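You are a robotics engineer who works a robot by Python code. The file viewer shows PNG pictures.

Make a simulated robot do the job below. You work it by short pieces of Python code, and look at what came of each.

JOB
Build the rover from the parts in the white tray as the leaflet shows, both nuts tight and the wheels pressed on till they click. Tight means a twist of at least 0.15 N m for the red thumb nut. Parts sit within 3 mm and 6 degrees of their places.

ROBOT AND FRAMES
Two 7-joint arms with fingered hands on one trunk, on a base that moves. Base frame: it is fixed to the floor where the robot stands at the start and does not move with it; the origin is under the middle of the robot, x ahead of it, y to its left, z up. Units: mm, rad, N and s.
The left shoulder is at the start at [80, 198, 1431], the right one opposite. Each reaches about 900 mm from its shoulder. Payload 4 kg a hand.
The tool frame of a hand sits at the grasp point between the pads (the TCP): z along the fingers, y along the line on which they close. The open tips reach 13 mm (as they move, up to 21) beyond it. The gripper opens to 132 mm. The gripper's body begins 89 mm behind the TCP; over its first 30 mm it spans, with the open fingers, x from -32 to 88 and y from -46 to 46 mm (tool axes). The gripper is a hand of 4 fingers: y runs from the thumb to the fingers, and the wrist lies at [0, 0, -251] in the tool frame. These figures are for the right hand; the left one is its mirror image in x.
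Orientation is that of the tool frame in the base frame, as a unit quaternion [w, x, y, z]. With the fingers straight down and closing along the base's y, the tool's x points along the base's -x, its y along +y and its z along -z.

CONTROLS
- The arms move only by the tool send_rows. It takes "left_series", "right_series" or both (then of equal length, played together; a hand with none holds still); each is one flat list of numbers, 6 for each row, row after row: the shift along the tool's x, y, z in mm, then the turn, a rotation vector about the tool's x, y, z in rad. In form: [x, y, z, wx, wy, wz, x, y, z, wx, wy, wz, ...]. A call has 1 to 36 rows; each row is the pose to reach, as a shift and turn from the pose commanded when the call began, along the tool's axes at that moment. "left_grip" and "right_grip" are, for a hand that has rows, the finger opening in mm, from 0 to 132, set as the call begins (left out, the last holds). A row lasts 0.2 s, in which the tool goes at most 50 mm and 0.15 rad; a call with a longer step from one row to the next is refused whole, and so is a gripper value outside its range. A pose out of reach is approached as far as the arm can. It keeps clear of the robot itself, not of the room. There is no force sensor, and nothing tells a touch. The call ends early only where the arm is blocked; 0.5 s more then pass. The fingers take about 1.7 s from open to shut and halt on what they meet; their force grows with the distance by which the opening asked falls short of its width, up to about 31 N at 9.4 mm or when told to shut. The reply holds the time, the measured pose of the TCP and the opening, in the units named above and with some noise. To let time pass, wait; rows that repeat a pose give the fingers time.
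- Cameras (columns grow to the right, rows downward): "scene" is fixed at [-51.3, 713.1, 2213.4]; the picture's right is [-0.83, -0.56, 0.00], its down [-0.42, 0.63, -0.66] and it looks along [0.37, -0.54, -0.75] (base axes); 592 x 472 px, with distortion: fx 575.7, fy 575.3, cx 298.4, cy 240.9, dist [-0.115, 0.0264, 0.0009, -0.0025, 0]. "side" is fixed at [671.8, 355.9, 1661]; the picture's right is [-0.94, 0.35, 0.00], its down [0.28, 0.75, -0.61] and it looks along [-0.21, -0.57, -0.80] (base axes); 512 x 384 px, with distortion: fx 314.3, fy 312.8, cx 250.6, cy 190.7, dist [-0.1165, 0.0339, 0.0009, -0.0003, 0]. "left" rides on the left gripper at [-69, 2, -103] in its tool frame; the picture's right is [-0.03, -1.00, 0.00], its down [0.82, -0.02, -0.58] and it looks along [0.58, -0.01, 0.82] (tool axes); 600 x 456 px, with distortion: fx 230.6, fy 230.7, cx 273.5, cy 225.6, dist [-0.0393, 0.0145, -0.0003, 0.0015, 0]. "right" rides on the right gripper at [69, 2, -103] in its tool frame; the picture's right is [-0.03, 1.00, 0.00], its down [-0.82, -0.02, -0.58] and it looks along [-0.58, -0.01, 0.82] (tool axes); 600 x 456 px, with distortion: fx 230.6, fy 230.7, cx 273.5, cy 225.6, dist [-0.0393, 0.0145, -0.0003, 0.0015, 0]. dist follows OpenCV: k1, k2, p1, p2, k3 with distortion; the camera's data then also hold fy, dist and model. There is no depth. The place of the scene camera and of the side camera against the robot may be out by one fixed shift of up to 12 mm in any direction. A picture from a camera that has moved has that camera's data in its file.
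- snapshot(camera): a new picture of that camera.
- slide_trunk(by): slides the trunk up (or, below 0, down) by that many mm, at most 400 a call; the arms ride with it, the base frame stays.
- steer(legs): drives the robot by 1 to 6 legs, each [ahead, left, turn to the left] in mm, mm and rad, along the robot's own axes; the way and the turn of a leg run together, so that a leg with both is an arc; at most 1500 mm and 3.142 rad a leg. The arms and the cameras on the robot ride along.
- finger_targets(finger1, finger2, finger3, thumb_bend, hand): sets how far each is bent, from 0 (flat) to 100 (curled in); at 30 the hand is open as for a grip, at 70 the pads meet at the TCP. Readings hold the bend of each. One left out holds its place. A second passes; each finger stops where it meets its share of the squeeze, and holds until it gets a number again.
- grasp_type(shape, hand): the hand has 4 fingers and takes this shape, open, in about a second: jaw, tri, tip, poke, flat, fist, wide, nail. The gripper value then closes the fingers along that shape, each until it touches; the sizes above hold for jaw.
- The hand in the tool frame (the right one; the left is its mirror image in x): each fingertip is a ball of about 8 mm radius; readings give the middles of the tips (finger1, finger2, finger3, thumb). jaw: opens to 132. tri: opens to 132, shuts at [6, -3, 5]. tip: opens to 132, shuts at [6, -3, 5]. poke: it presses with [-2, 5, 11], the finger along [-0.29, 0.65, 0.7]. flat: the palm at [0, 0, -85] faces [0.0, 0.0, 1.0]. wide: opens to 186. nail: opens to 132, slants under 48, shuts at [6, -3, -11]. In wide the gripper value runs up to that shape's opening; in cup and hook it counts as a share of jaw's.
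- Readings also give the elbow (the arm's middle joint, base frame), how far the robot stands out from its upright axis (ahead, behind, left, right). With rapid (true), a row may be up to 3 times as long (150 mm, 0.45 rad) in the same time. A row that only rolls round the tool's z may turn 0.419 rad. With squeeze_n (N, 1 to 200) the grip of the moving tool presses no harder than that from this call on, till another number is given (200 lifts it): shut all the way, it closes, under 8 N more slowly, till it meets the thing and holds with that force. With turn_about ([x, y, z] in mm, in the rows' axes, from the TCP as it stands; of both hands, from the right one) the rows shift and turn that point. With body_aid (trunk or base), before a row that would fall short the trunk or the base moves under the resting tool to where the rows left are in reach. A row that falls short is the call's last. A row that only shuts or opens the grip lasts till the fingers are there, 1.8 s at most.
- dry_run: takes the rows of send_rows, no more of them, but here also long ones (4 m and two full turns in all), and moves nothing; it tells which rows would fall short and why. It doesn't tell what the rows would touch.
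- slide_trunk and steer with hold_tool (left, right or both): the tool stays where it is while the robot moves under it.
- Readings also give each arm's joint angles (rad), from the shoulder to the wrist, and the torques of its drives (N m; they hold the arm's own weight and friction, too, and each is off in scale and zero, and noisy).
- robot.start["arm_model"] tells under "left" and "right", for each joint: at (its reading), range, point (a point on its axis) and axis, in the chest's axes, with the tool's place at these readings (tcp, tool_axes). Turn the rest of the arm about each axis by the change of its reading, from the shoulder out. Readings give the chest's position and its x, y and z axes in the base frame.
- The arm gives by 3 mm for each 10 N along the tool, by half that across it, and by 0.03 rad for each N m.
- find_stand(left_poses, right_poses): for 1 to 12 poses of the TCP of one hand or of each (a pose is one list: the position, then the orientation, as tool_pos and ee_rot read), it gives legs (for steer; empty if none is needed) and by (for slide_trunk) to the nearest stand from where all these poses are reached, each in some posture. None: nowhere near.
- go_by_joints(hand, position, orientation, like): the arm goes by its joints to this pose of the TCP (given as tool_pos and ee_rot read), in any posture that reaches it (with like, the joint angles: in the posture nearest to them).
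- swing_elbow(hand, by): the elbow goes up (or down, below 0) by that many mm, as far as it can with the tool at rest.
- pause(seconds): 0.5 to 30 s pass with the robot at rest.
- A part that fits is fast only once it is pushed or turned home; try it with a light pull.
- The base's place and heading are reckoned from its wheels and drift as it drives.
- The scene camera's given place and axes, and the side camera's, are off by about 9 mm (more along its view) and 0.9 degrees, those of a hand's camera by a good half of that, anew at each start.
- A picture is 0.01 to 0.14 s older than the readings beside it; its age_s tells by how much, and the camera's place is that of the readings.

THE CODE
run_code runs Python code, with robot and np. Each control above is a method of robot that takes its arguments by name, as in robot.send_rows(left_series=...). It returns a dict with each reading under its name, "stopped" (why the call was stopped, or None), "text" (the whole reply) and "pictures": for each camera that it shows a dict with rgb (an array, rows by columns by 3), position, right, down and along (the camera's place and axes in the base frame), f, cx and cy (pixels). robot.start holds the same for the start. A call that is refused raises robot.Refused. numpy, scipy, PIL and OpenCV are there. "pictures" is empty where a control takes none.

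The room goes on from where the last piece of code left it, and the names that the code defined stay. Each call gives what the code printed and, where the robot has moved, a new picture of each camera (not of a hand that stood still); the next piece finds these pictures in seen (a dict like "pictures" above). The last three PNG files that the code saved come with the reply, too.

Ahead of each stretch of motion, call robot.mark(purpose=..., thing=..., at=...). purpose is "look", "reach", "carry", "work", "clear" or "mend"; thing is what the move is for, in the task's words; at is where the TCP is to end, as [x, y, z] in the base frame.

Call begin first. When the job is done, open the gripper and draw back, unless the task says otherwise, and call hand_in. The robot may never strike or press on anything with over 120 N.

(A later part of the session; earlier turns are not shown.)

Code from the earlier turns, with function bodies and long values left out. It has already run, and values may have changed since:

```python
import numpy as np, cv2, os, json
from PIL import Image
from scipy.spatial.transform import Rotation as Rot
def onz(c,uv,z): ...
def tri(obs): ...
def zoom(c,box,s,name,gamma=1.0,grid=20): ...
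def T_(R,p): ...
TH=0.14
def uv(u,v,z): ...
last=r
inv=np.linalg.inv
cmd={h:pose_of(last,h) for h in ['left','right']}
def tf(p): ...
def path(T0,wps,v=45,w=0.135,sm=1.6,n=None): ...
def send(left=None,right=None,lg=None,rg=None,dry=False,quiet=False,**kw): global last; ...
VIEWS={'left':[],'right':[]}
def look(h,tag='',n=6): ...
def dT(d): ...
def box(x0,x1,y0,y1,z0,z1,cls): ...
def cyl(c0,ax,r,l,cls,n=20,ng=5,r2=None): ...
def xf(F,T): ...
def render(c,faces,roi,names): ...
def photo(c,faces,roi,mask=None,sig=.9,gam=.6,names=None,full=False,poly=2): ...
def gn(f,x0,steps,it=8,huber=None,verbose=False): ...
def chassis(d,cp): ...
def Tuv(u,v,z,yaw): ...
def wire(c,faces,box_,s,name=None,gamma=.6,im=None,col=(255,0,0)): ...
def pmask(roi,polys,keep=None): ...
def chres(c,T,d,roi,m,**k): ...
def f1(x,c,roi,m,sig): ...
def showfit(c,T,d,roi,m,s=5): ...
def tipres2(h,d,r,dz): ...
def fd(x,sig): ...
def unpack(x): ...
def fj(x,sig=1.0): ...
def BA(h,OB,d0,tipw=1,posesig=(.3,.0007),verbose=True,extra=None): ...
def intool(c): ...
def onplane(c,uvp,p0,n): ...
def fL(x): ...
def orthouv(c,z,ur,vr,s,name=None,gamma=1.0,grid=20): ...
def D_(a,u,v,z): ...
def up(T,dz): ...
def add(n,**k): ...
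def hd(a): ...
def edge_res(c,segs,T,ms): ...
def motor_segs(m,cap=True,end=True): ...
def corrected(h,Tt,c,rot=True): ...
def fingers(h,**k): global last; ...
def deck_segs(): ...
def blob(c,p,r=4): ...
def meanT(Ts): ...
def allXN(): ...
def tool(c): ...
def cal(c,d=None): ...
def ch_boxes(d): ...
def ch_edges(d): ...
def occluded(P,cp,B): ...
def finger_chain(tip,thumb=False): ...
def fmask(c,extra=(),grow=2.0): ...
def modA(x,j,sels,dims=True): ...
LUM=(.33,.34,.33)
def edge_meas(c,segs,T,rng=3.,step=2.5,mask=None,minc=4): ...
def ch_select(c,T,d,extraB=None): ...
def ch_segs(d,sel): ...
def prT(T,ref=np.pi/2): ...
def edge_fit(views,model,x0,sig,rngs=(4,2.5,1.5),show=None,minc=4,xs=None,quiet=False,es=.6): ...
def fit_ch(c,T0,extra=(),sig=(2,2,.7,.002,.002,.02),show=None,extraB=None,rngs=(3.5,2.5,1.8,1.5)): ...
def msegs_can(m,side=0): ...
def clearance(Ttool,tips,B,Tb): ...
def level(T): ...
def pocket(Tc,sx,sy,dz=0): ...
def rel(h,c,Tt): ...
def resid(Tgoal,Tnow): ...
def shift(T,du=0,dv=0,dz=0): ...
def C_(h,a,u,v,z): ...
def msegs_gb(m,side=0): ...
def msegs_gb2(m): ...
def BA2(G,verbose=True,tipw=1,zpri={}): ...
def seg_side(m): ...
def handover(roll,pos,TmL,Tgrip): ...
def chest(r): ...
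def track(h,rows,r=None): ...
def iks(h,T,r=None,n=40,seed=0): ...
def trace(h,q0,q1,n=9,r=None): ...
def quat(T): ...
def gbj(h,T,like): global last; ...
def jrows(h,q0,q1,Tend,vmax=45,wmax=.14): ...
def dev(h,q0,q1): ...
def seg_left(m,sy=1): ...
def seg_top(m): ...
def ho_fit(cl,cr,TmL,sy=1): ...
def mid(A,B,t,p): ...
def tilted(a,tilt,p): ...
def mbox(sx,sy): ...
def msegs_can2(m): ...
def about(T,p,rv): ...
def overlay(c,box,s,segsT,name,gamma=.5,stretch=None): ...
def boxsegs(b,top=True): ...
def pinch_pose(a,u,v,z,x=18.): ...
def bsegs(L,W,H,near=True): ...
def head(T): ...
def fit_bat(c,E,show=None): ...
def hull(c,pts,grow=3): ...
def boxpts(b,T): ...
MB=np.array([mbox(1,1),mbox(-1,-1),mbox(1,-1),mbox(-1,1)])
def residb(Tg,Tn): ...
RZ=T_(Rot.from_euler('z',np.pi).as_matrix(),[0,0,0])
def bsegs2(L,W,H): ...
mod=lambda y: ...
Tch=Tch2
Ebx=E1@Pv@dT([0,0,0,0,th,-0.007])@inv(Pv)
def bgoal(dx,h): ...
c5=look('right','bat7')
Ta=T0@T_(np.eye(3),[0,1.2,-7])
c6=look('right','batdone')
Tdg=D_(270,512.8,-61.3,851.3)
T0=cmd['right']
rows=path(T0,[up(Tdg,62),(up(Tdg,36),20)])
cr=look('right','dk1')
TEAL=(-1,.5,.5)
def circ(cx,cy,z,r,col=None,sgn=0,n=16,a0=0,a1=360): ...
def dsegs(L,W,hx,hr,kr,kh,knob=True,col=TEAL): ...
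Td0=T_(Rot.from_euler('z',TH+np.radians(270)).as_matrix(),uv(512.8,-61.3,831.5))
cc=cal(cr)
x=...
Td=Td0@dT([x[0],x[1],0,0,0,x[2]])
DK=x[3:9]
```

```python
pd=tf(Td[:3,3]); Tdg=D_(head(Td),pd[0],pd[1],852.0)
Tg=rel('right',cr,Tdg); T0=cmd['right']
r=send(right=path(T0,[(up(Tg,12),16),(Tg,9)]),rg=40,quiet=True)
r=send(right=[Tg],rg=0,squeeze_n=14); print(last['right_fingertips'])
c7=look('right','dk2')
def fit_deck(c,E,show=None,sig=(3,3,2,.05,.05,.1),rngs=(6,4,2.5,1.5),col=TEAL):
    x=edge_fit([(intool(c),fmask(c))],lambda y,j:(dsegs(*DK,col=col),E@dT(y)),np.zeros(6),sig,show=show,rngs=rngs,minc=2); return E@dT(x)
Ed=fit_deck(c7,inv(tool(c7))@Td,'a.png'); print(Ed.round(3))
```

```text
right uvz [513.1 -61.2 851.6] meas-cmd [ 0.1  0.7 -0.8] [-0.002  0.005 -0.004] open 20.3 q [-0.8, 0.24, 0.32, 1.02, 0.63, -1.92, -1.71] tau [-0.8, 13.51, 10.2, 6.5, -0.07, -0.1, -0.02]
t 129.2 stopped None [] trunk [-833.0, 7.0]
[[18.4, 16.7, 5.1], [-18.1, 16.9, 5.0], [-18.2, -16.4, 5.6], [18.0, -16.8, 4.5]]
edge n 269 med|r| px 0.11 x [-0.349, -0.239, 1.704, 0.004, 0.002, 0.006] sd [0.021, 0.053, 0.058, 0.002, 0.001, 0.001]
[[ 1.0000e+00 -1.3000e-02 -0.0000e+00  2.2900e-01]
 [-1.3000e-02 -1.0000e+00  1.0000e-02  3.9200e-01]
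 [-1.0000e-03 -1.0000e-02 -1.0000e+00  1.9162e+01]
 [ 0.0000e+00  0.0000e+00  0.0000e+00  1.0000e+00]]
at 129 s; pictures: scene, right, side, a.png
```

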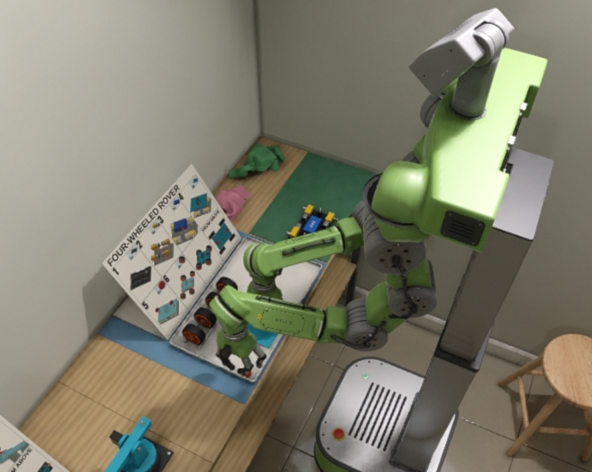

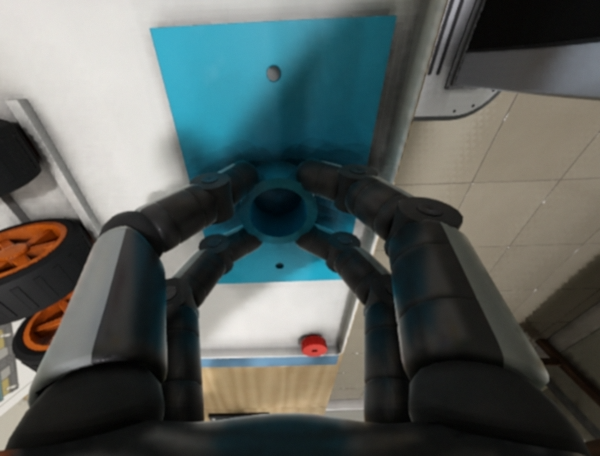

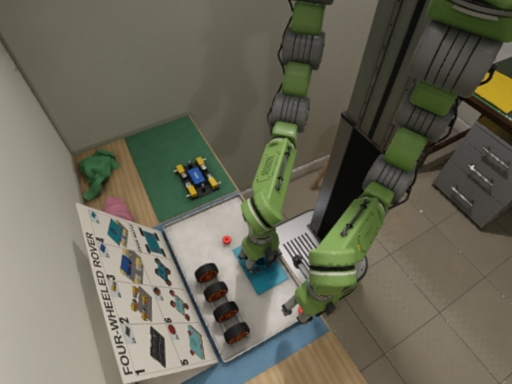

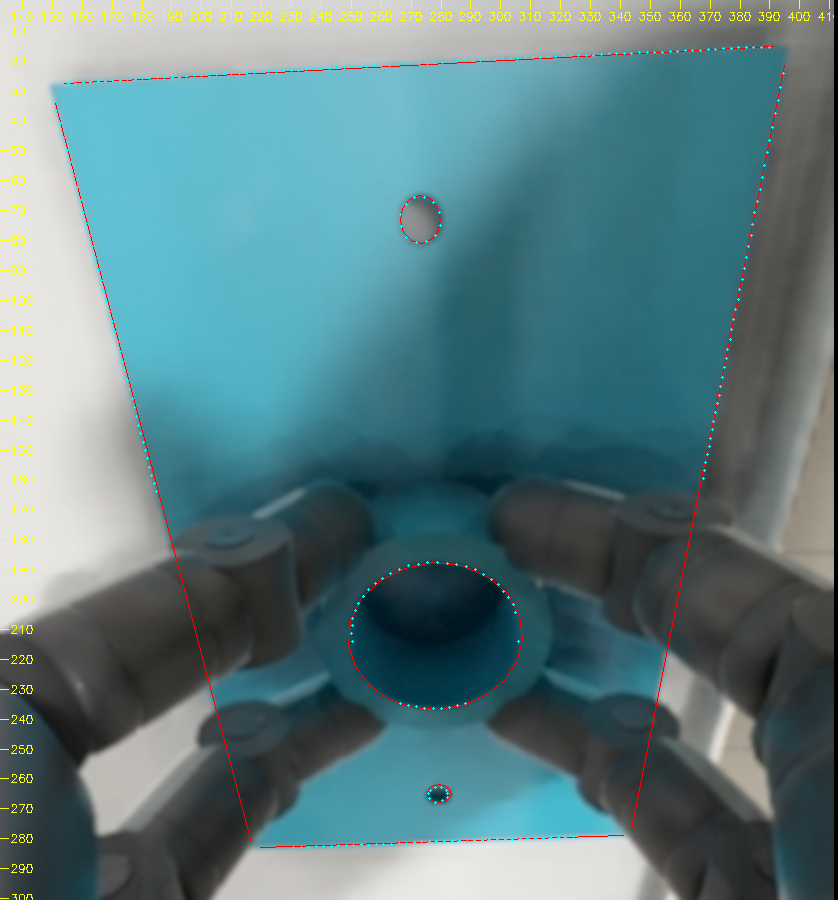

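```python
Tchb=fit_ch(c6,Tch,[],extraB=np.vstack([MB,[[-34.6,34.6,-18.8,18.8,0,18.6]]]))
Tcl=level(Tch); Tdeck=Tcl@RZ@dT([0,0,27,0,0,0])
Tfin=Tdeck@inv(Ed)
robot.mark(purpose='carry',thing='deck',at=Tfin[:3,3].tolist())
T0=cmd['right']; Th=up(Tfin,18.5); print(tf(Th[:3,3]))
rows=path(T0,[(up(T0,10),8),(up(T0,45),20),(up(Th,12),40),(Th,8)])
r=send(right=rows)
cr=look('right','dk3')
Ed=fit_deck(cr,Ed,'a.png',col=(0,-.3,1)); print(Ed.round(3))
zoom(cr,(100,0,460,330),3,'b.png',gamma=.8)
```

```text
edge n 196 med|r| px 0.39 x [-0.312, 1.581, 0.043, -0.0, -0.001, 0.005] sd [0.047, 0.075, 0.184, 0.002, 0.002, 0.001]
chassis ([546.75, -444.06, 826.63], [-0.0017, -0.0015, 0.0105])
[ 548.9049863  -443.51975001  891.24563473]
right uvz [ 550.4 -443.6  891.8] meas-cmd [ 1.5 -0.1  0.6] [-0.001  0.     0.002] open 20.0 q [0.12, -0.19, 0.53, 1.45, 0.82, -2.26, -2.44] tau [-1.16, 8.09, 8.81, 6.58, -0.16, -0.01, 0.0]
t 132.8 stopped None [] trunk [-833.0, 7.0]
edge n 270 med|r| px 0.12 x [0.077, 0.329, 0.372, -0.001, 0.002, -0.001] sd [0.021, 0.044, 0.06, 0.002, 0.001, 0.001]
[[ 1.0000e+00 -1.2000e-02  2.0000e-03  3.0200e-01]
 [-1.2000e-02 -1.0000e+00  9.0000e-03  6.6000e-02]
 [ 2.0000e-03 -9.0000e-03 -1.0000e+00  1.8787e+01]
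 [ 0.0000e+00  0.0000e+00  0.0000e+00  1.0000e+00]]
at 133 s; pictures: scene, right, side, a.png, b.png
```

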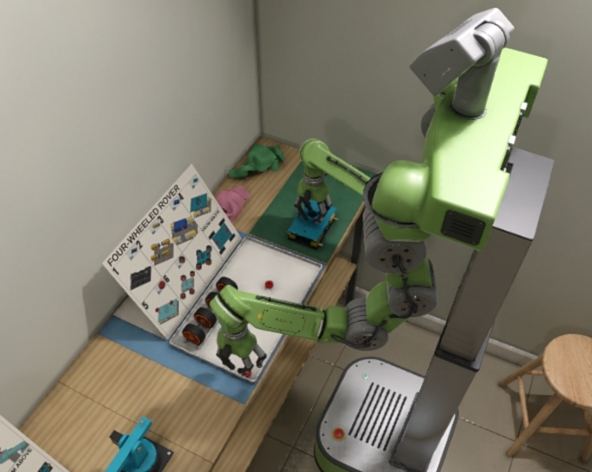

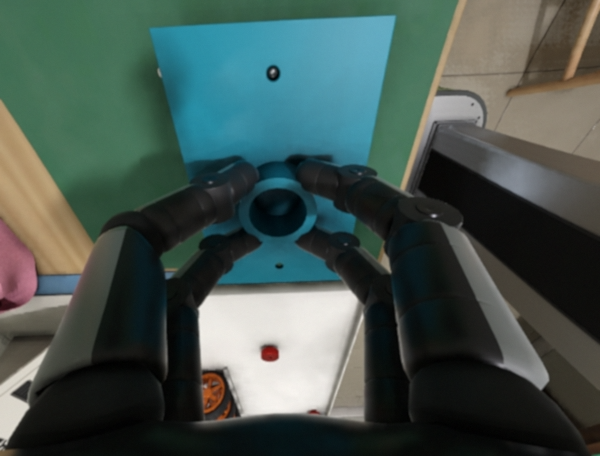

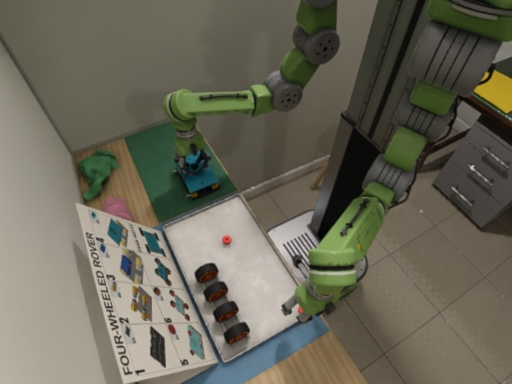

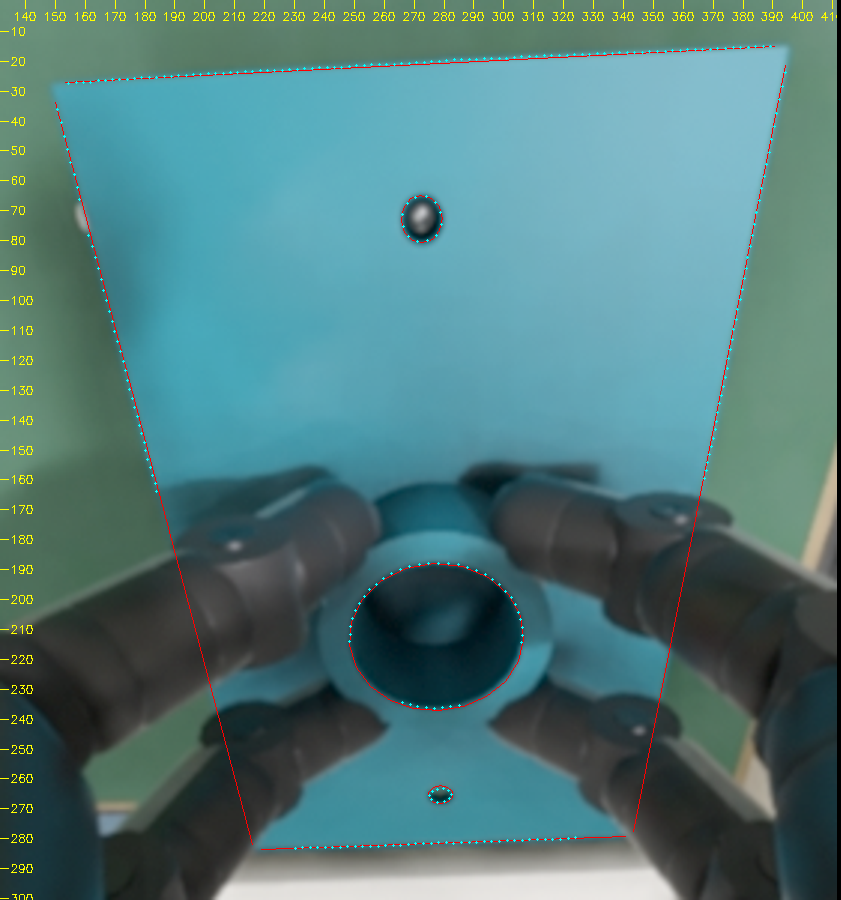

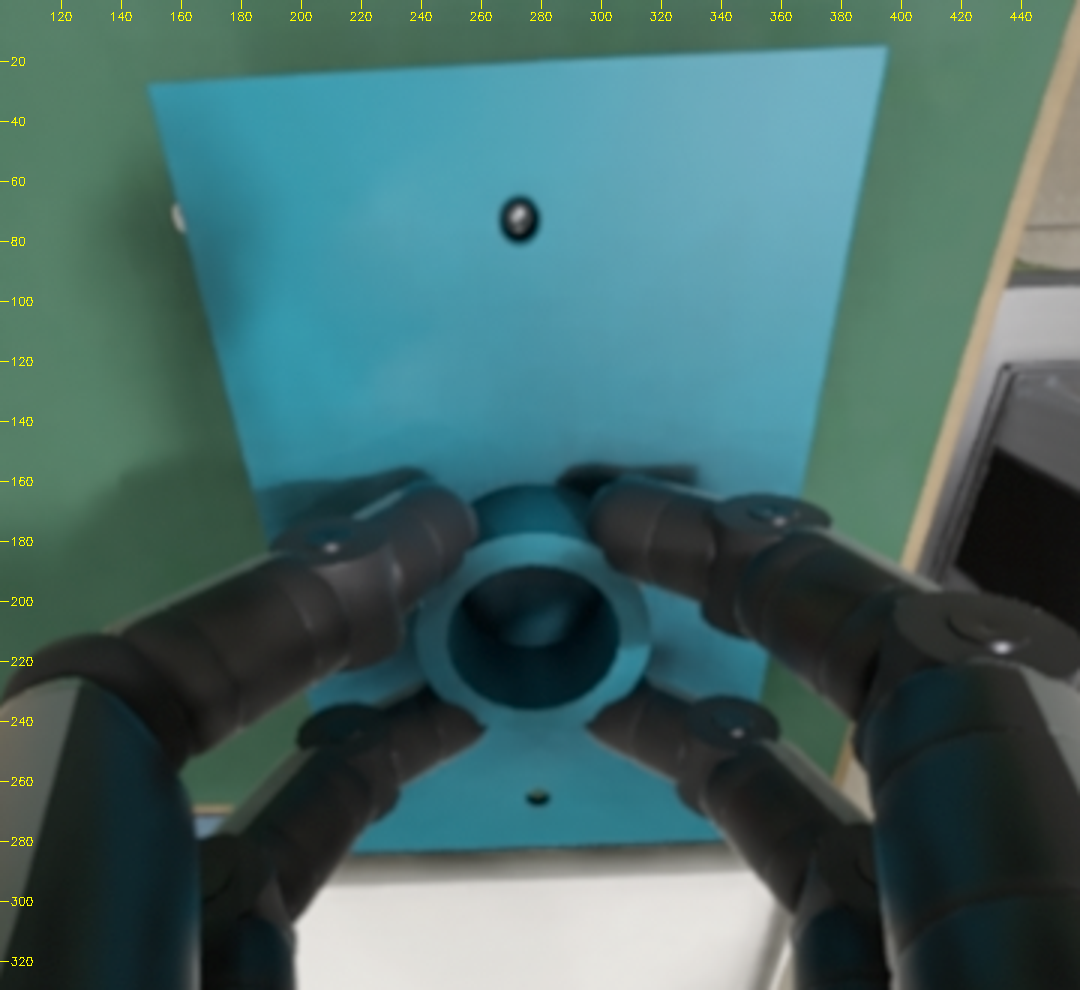

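```python
def matedge(c,vr=(-560,-470),show=None):
    cc=cal(c); T=T_(Rot.from_euler('z',TH).as_matrix(),uv(448,-470,823.5))
    S=[((0,vr[0]+470,0),(0,vr[1]+470,0),(1,-1,0),(-1,0,0))]
    x=edge_fit([(cc,fmask(c,grow=6))],lambda y,j:(S,T@dT([y[0],0,0,0,0,y[1]])),[0,0],[5,.05],rngs=(7,3,2),show=show,minc=1.5); return x
v6=[c for c in VIEWS['right'] if c['tag']=='bat6'][0]; v5=[c for c in VIEWS['right'] if c['tag']=='bat5'][0]
for c in (v5,v6,c6):
    x=matedge(c,(-530,-400)); T=fit_ch(c,Tch,[hull(intool(c),boxpts([-34.6,34.6,-18.8,18.8,0,18.6],Ebx))] if c is not c6 else [],extraB=MB); print('   ->',c['tag'],'chassis yaw - edge yaw',round(np.radians(head(T)-90)-x[1],4),'u diff',round(tf(T[:3,3])[0]-448-x[0]+x[1]*26,2))
x=matedge(cr,(-530,-400),'a.png'); Tdn=tool(cr)@Ed; print('deck yaw - edge yaw',round(np.radians(head(Tdn)-270)-x[1],4),'u diff',round(tf(Tdn[:3,3])[0]-448-x[0]+x[1]*26,2), tf(Tdn[:3,3]))
i1=overlay(cr,(258,58,288,88),25,[(circ(59.8,0,0,2.96),Tdn,(255,0,0)),(circ(59.8,0,-10.3,2.0),Tdn,(0,255,0))],'b.png',gamma=.6)
```

```text
edge n 78 med|r| px 0.12 x [-2.683, -0.001] sd [0.043, 0.002]
edge n 189 med|r| px 0.39 x [-0.629, -0.211, 0.88, -0.001, -0.0, 0.006] sd [0.066, 0.09, 0.196, 0.002, 0.002, 0.002]
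chassis ([548.54, -444.36, 827.47], [-0.002, -0.0005, 0.0113])
   -> bat5 chassis yaw - edge yaw 0.0123 u diff 103.2
edge n 81 med|r| px 0.12 x [-2.055, -0.001] sd [0.038, 0.002]
edge n 222 med|r| px 0.18 x [0.142, -0.877, 0.335, -0.001, 0.001, 0.001] sd [0.04, 0.054, 0.138, 0.002, 0.001, 0.001]
chassis ([549.2, -443.59, 826.92], [-0.0019, 0.0011, 0.007])
   -> bat6 chassis yaw - edge yaw 0.0084 u diff 103.22
edge n 62 med|r| px 0.01 x [-2.695, -0.001] sd [0.061, 0.002]
edge n 217 med|r| px 0.36 x [-0.267, 1.582, 0.211, -0.0, -0.001, 0.005] sd [0.046, 0.073, 0.171, 0.002, 0.002, 0.001]
chassis ([546.74, -444.01, 826.8], [-0.0018, -0.0016, 0.0105])
   -> batdone chassis yaw - edge yaw 0.0116 u diff 101.41
edge n 60 med|r| px 0.01 x [-0.759, -0.002] sd [0.067, 0.002]
deck yaw - edge yaw 0.0087 u diff 102.44 [ 549.72195674 -444.02734632  872.79477162]
at 133 s; pictures: a.png, b.png
```

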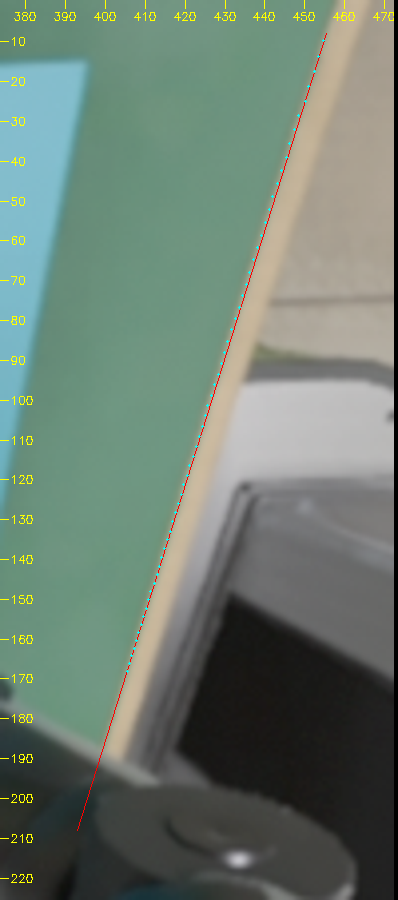

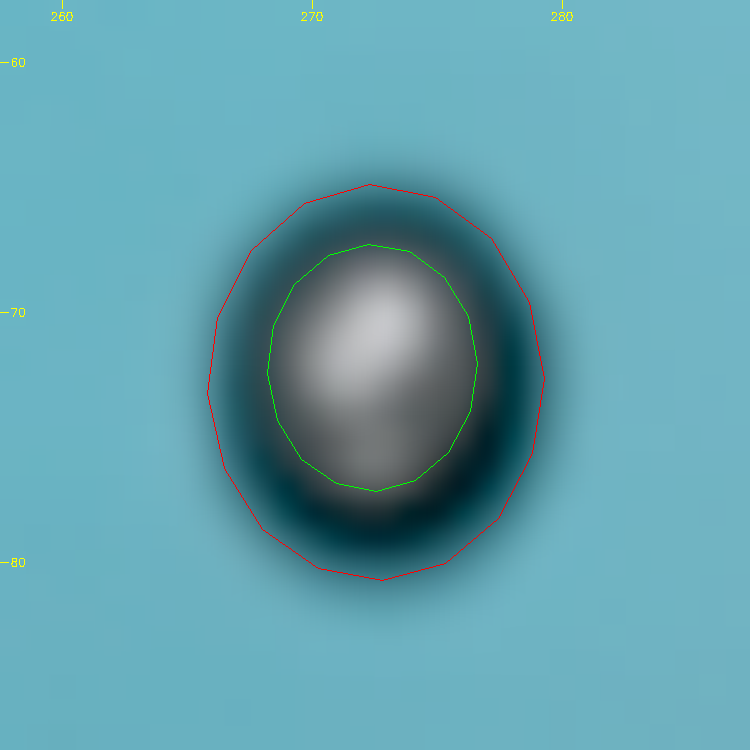

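```python
T0=cmd['right']
ph=(T0@Ed@np.array([59.8,0,0,1]))[:3]
Tg=up(about(T0,ph,[0,0,0.002]),-17.3)
r=send(right=path(T0,[(up(Tg,7),3.5),(Tg,4)])+[Tg])
cr=look('right','dk4')
Ed2=fit_deck(cr,Ed,None,col=(0,-.3,1)); print(Ed2.round(3)); print(tf((tool(cr)@Ed2)[:3,3]))
zoom(cr,(100,0,460,330),3,'b.png',gamma=.8)
```

```text
right uvz [ 549.5 -443.3  874.8] meas-cmd [0.7 0.2 0.9] [-0.001  0.    -0.   ] open 19.9 q [0.13, -0.17, 0.48, 1.44, 0.77, -2.19, -2.49] tau [-0.45, 8.36, 8.99, 6.43, -0.1, -0.11, -0.02]
t 134.9 stopped None [] trunk [-833.0, 7.0]
edge n 225 med|r| px 0.11 x [-0.014, 0.038, -0.281, -0.009, -0.002, -0.003] sd [0.023, 0.047, 0.157, 0.002, 0.003, 0.001]
[[ 1.0000e+00 -9.0000e-03 -1.0000e-03  2.8700e-01]
 [-9.0000e-03 -1.0000e+00  1.0000e-03  2.6000e-02]
 [-1.0000e-03 -1.0000e-03 -1.0000e+00  1.9067e+01]
 [ 0.0000e+00  0.0000e+00  0.0000e+00  1.0000e+00]]
[ 548.57326661 -444.23112859  855.25915564]
at 135 s; pictures: scene, right, side, b.png
```

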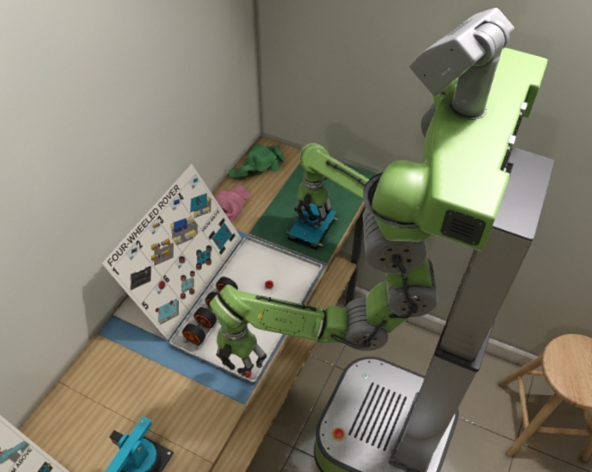

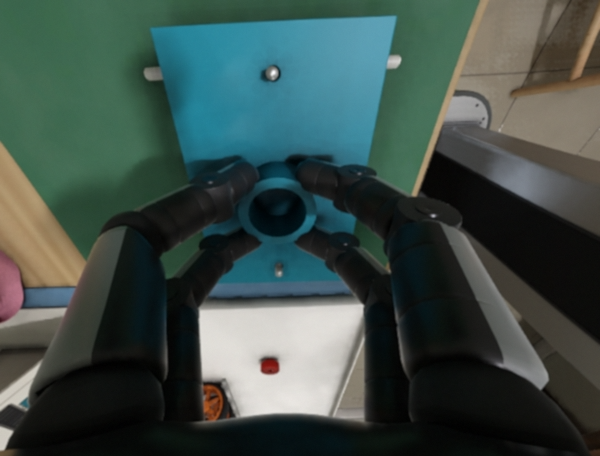

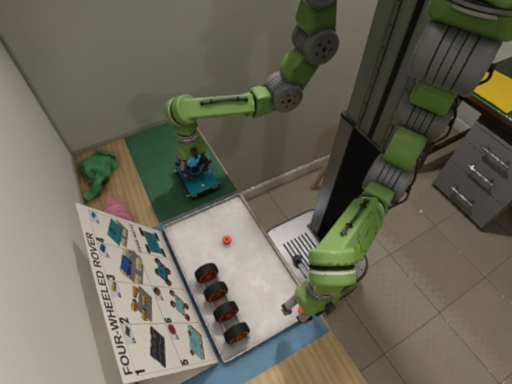

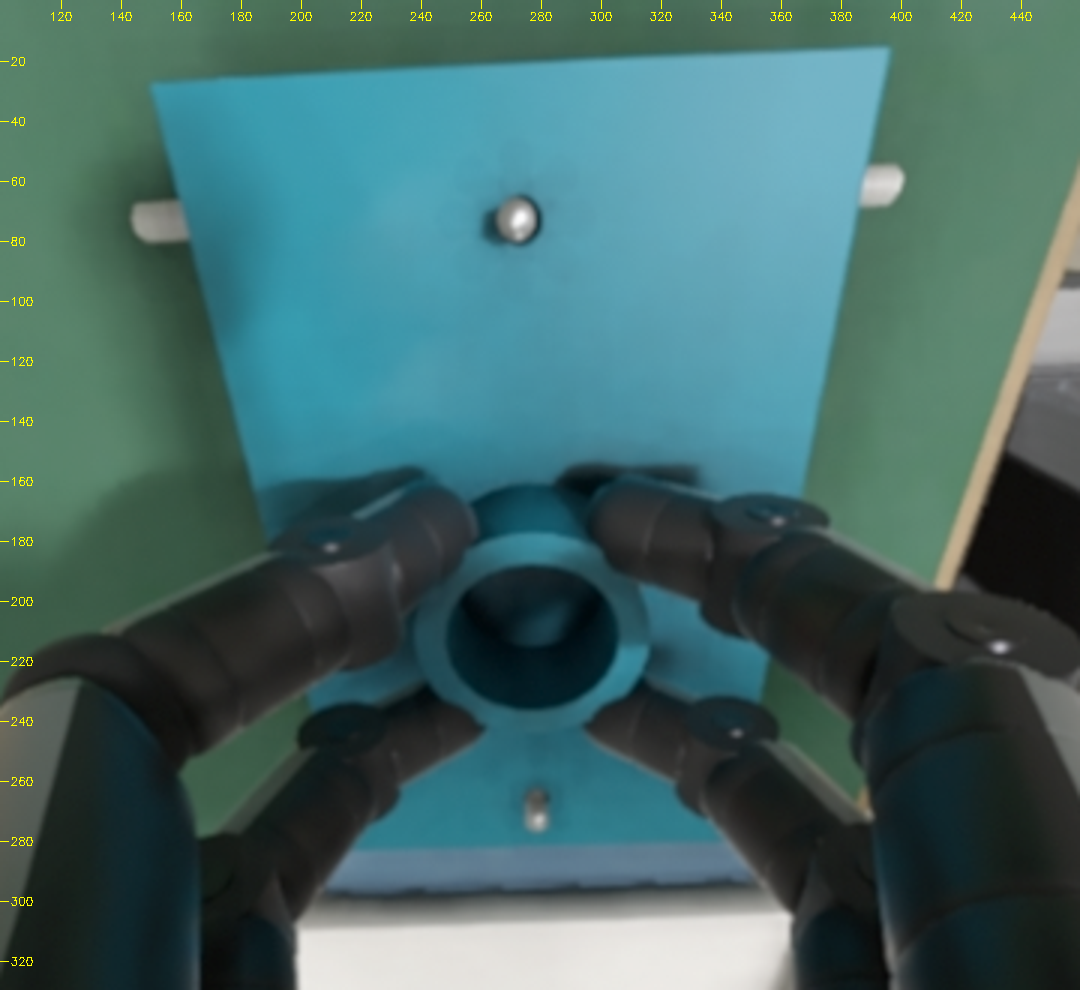

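```python
cl=look('left','nA2')
print(tf(tool(cl)[:3,3]),head(tool(cl)),last['left_fingertips'])
zoom(cl,(180,40,380,240),4.5,'a.png',gamma=1.0)
orthouv(cal(cl),842,(440,520),(80,150),10,'b.png',grid=10)
zoom(c7,(270,315,360,385),10,'c.png',grid=10)
```

```text
[485.34783631 128.61547236 915.63414914] 89.82324513973622 [[-17.5, 45.8, 4.5], [18.2, 9.7, 5.5], [18.3, -12.4, 4.9], [-18.4, -46.5, 4.5]]
at 135 s; pictures: a.png, b.png, c.png
```

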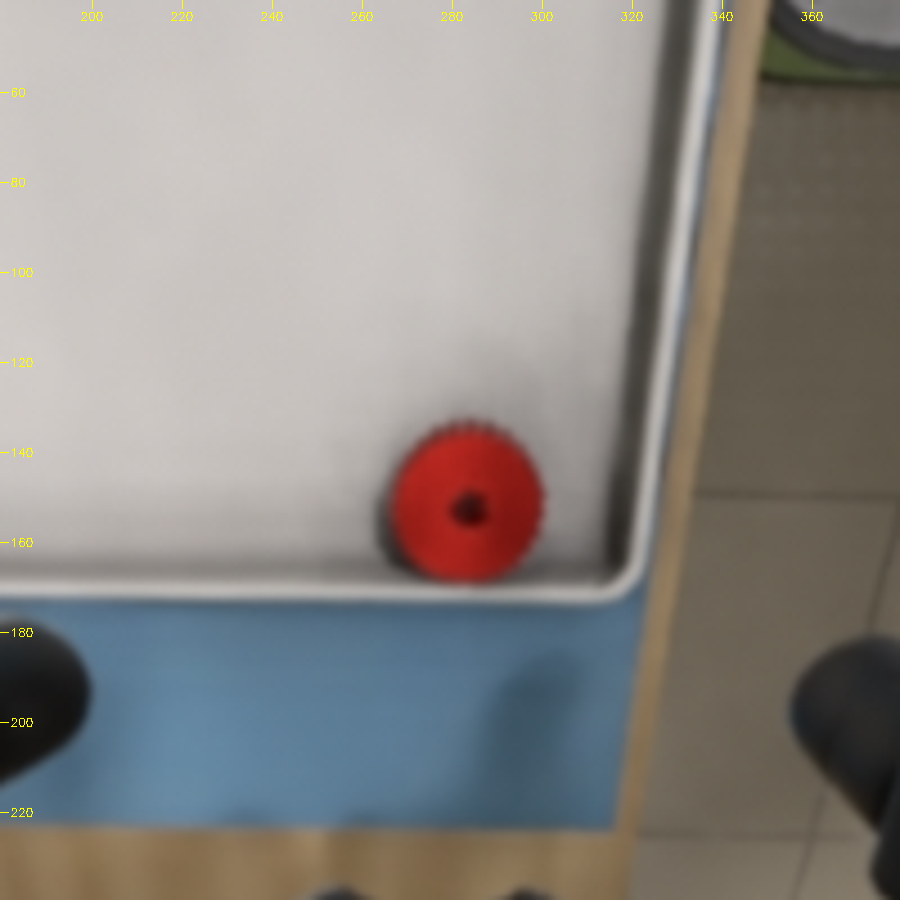

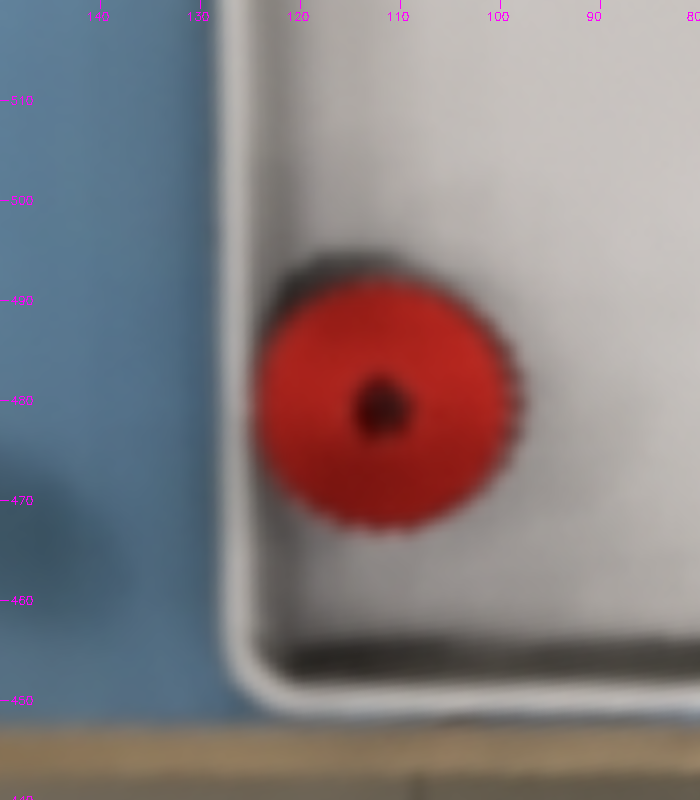

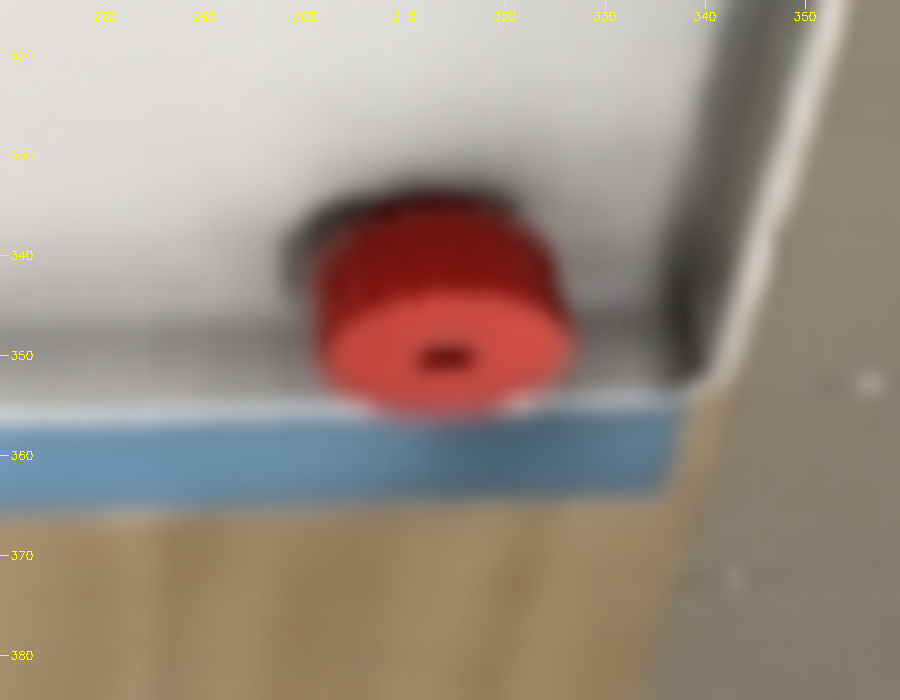

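```python
RED=(1,-.5,-.5)
vdk1=[c for c in VIEWS['right'] if c['tag']=='dk1'][0]; vb=[c for c in VIEWS['right'] if c['tag'] in('bat1','bat2','bat4')]
A=cal(cl); Bv=cal(c7)
pA=tri([(A,(283.8,152.6)),(Bv,(314.1,350.2))]); print(pA)
pA=pA[0] if isinstance(pA,tuple) else pA
print('nutA',tf(pA))
for z in (834,836,838,840,842):
    print(z,'far rim mid: left',tf(onz(A,(240,170.3),z)).round(1),'right',tf(onz(Bv,(290,355.6),z)).round(1),' front rim mid',tf(onz(A,(326.2,130),z)).round(1),tf(onz(Bv,(347.3,335),z)).round(1))
ims=[zoom(c,(295,205,375,310),6,None,grid=10) for c in vb]; Image.fromarray(np.hstack(ims)).save('a.png')
```

```text
(array([459.14315927, 177.38536319, 842.44425558]), [array([-0.2,  0. ]), array([ 0.1, -0. ])])
nutA [479.40380694 111.57955761 842.44425558]
834 far rim mid: left [514.1 129.4 834. ] right [502.9 140.3 834. ]  front rim mid [448.1  96.6 834. ] [445.9  99.8 834. ]
836 far rim mid: left [513.8 128.6 836. ] right [503.  135.9 836. ]  front rim mid [448.6  96.2 836. ] [447.   96.1 836. ]
838 far rim mid: left [513.5 127.8 838. ] right [503.2 131.6 838. ]  front rim mid [449.   95.8 838. ] [448.1  92.4 838. ]
840 far rim mid: left [513.2 127.  840. ] right [503.4 127.2 840. ]  front rim mid [449.4  95.3 840. ] [449.2  88.7 840. ]
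842 far rim mid: left [512.9 126.2 842. ] right [503.6 122.8 842. ]  front rim mid [449.9  94.9 842. ] [450.4  85.  842. ]
at 135 s; pictures: a.png
```

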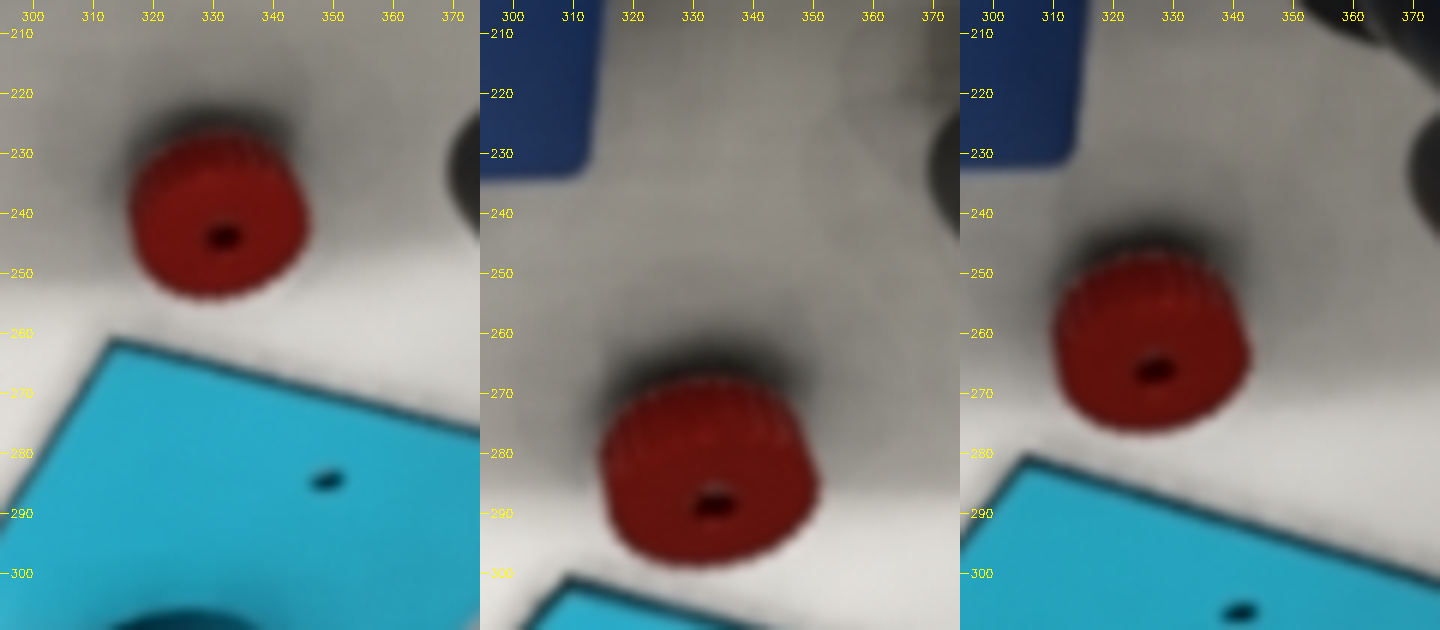

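```python
T0=cmd['right']; Tg=up(T0,-1.3)
r=send(right=[Tg,Tg],quiet=True)
robot.mark(purpose='clear',thing='deck',at=up(T0,50)[:3,3].tolist())
r=send(right=[Tg,Tg]+path(Tg,[(up(Tg,14),9),(up(Tg,52),22)]),rg=42)
c8=look('right','dkdone')
Tdn=tool(c8)@fit_deck(c8,inv(tool(c8))@level(tool(cr)@Ed2),'a.png',col=(0,-.3,1)); print(tf(Tdn[:3,3]),head(Tdn),Tdn[2,:3].round(4))
pB=tri([(cal(vb[0]),(331.8,244.0)),(cal(vb[1]),(333.6,288.6)),(cal(vb[2]),(326.9,266.2))]); print(tf(pB[0]),pB[1],[tf(onz(cal(c),p,842.4)).round(1) for c,p in zip(vb,[(331.8,244.0),(333.6,288.6),(326.9,266.2)])])
robot.mark(purpose='reach',thing='red thumb nut',at=uv(563,-173,842).tolist())
r=robot.grasp_type(shape='tri',hand='right'); last=r; print(r['right_fingertips'],r['right_bend'],r['right_opening'])
```

```text
right uvz [ 548.9 -443.7  925.5] meas-cmd [ 0.2 -0.2  0.9] [ 0.    -0.001 -0.   ] open 42.1 q [0.13, -0.22, 0.63, 1.49, 0.94, -2.44, -2.32] tau [-0.24, 8.04, 9.04, 5.73, 0.0, -0.17, 0.0]
t 138.8 stopped None [] trunk [-833.0, 7.0]
edge n 242 med|r| px 0.11 x [0.121, 0.346, 0.302, 0.003, 0.005, 0.0] sd [0.035, 0.054, 0.107, 0.003, 0.002, 0.001]
[ 548.91978709 -444.35112072  855.56135359] 270.20552032247497 [-0.0054  0.0026  1.    ]
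[ 563.12187818 -172.16224744  842.2541248 ] [array([-0.8,  0.5]), array([0.6, 0.1]), array([ 0.4, -0.6])] [array([ 562.8, -173. ,  842.4]), array([ 563.7, -172.2,  842.4]), array([ 563.1, -171.6,  842.4])]
[[18.0, 73.1, 5.3], [-18.2, 72.5, 6.6], [-18.9, -72.7, 5.1], [18.9, -73.3, 4.8]] [30.0, 30.0, 31.0, 33.0] 124.0
at 140 s; pictures: scene, right, side, a.png
```

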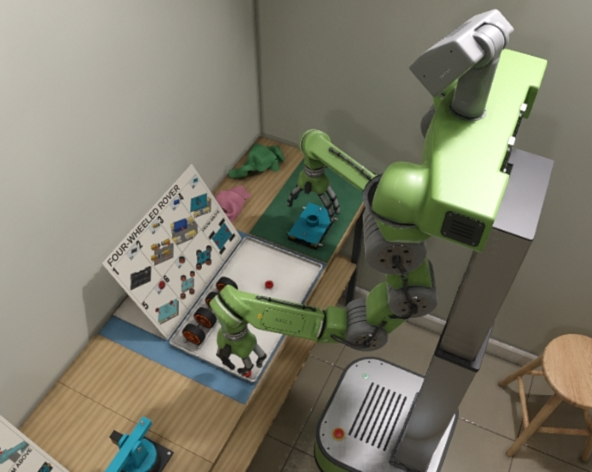

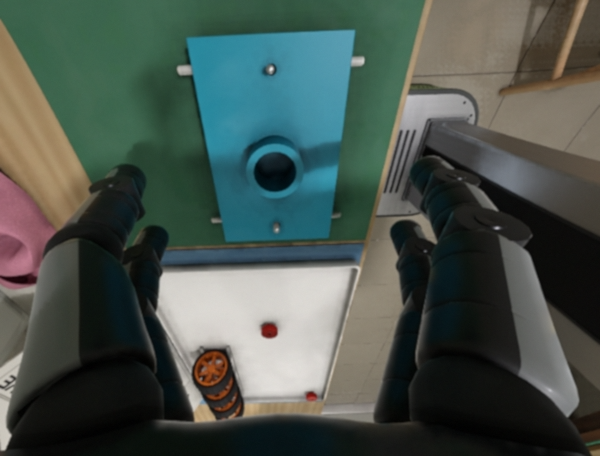

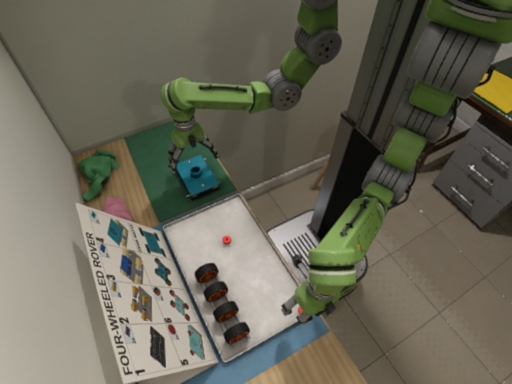

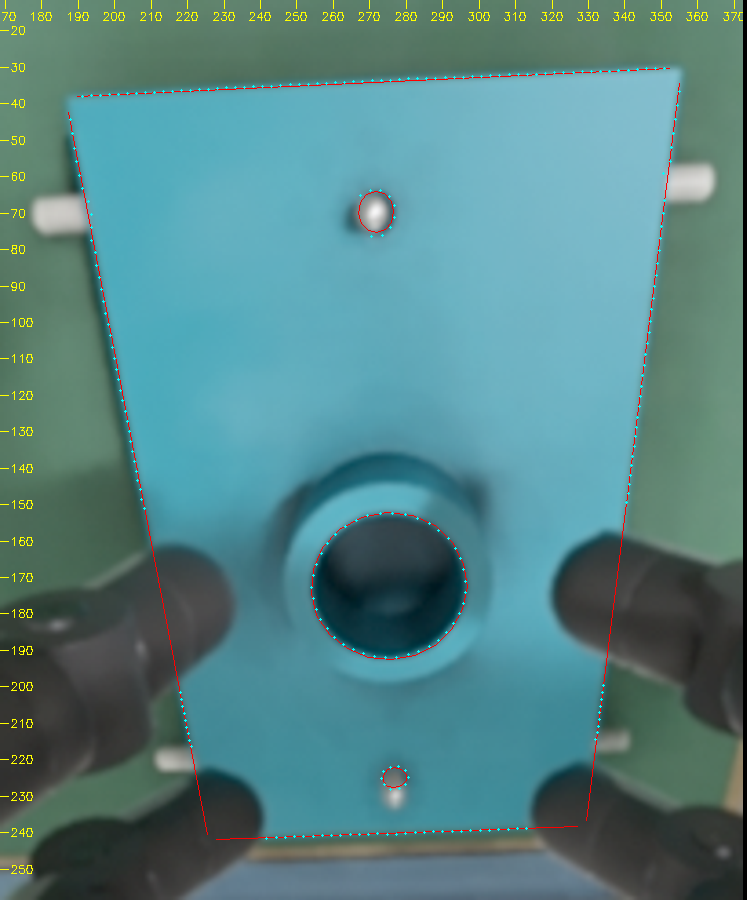

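```python
Tdeck=level(Tdn)
T0=cmd['right']; Tn=D_(270,563.1,-172.2,842)
r=send(right=path(T0,[up(Tn,70),(up(Tn,30),20)]),rg=34); print(r['right_fingertips'],r['right_bend'],r['right_opening'])
cr=look('right','nB1')
zoom(cr,(170,100,390,300),4,'a.png',gamma=.9)
```

```text
right uvz [ 562.9 -172.   872.4] meas-cmd [-0.2  0.2  0.4] [-0.002  0.006  0.003] open 34.5 q [-0.55, 0.06, 0.5, 1.12, 0.7, -2.07, -1.9] tau [-0.35, 11.22, 9.96, 6.44, -0.14, -0.01, -0.08]
t 142.2 stopped None [] trunk [-833.0, 7.0]
[[18.2, 23.5, 5.2], [-18.3, 24.3, 4.6], [-17.4, -23.9, 5.7], [19.5, -24.7, 4.9]] [60.0, 60.0, 60.0, 59.0] 34.5
at 142 s; pictures: scene, right, side, a.png
```

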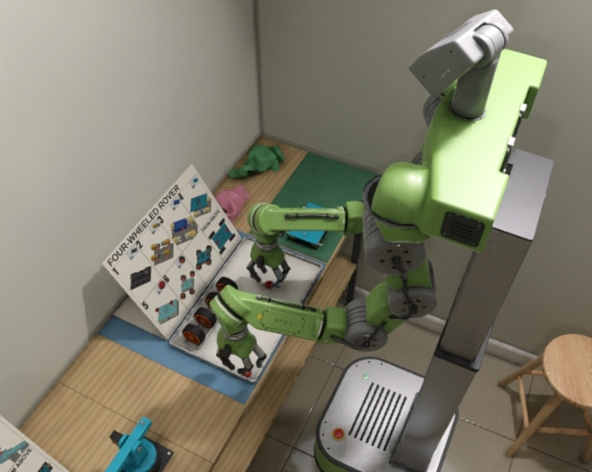

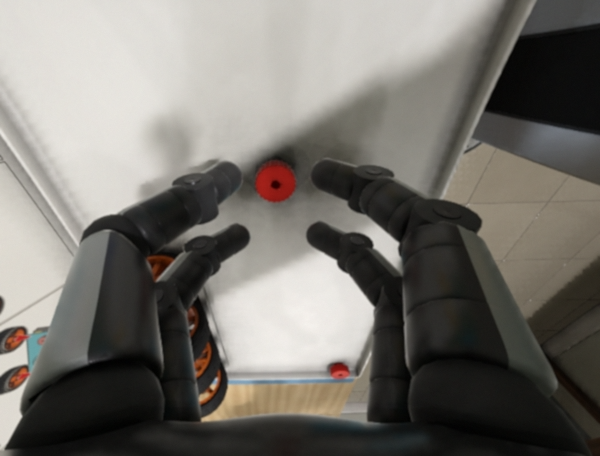

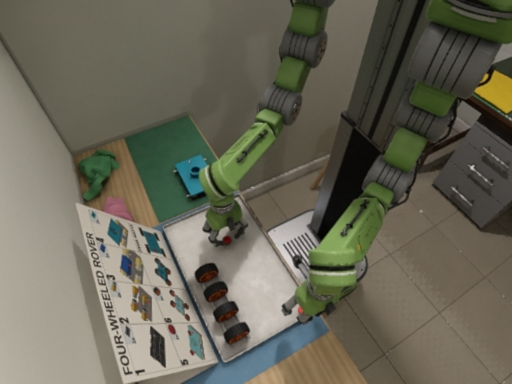

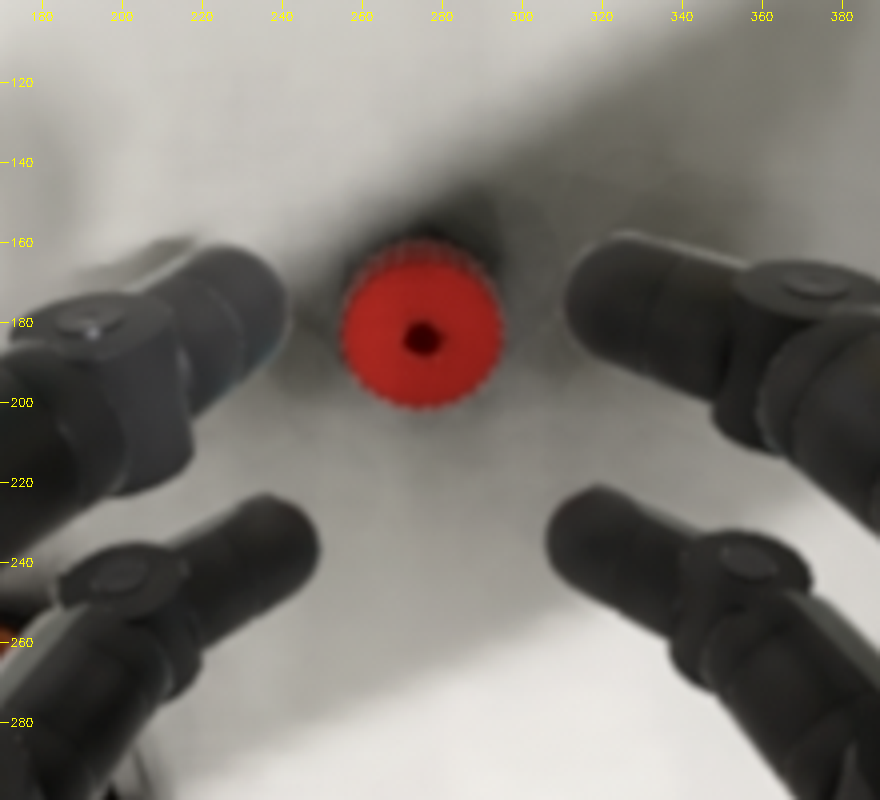

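```python
def nsegs(r,h,hr=2.4):
    return circ(0,0,0,r,RED,-1,14,100,260)+circ(0,0,0,hr,RED,1,10)+circ(0,0,-h,r,RED,-1,8,-50,50)+circ(0,0,0,r,RED,-1,3,78,100)+circ(0,0,0,r,RED,-1,3,260,282)
Tn0=T_(Rot.from_euler('z',TH+np.radians(270)).as_matrix(),uv(563.1,-172.2,842.3))
x=edge_fit([(cal(cr),None)],lambda y,j:(nsegs(y[2],y[3],y[4]),Tn0@dT([y[0],y[1],0,0,0,0])),[0,0,12.5,14.5,2.4],[3,3,1,3,1],show='a.png',minc=2)
TnB=Tn0@dT([x[0],x[1],0,0,0,0]); print(tf(TnB[:3,3]))
orthouv(cal(vb[0]),835,(600,720),(-160,-60),7,'b.png',grid=10)
v4=[c for c in VIEWS['right'] if c['tag']=='dk4'][0]
i1=overlay(v4,(265,252,295,285),18,[(circ(-59.8,0,0,2.96)+circ(-59.8,0,7,2.0)+circ(-59.8,0,10,.5),tool(v4)@Ed2,(255,0,0))],None,gamma=.8)
i2=overlay(c6,(262,198,292,245),12.65,[(circ(60,0,0,6)+circ(60,0,23,6)+circ(60,0,35.5,2),Tchb,(255,0,0))],None,gamma=.6)
Image.fromarray(np.hstack([i1[:590],i2[:590]])).save('c.png')
```

```text
edge n 37 med|r| px 0.12 x [0.875, 0.219, 12.499, 8.709, 2.685] sd [0.146, 0.097, 0.113, 0.849, 0.133]
[ 563.31895831 -173.07540142  842.3       ]
at 142 s; pictures: a.png, b.png, c.png
```

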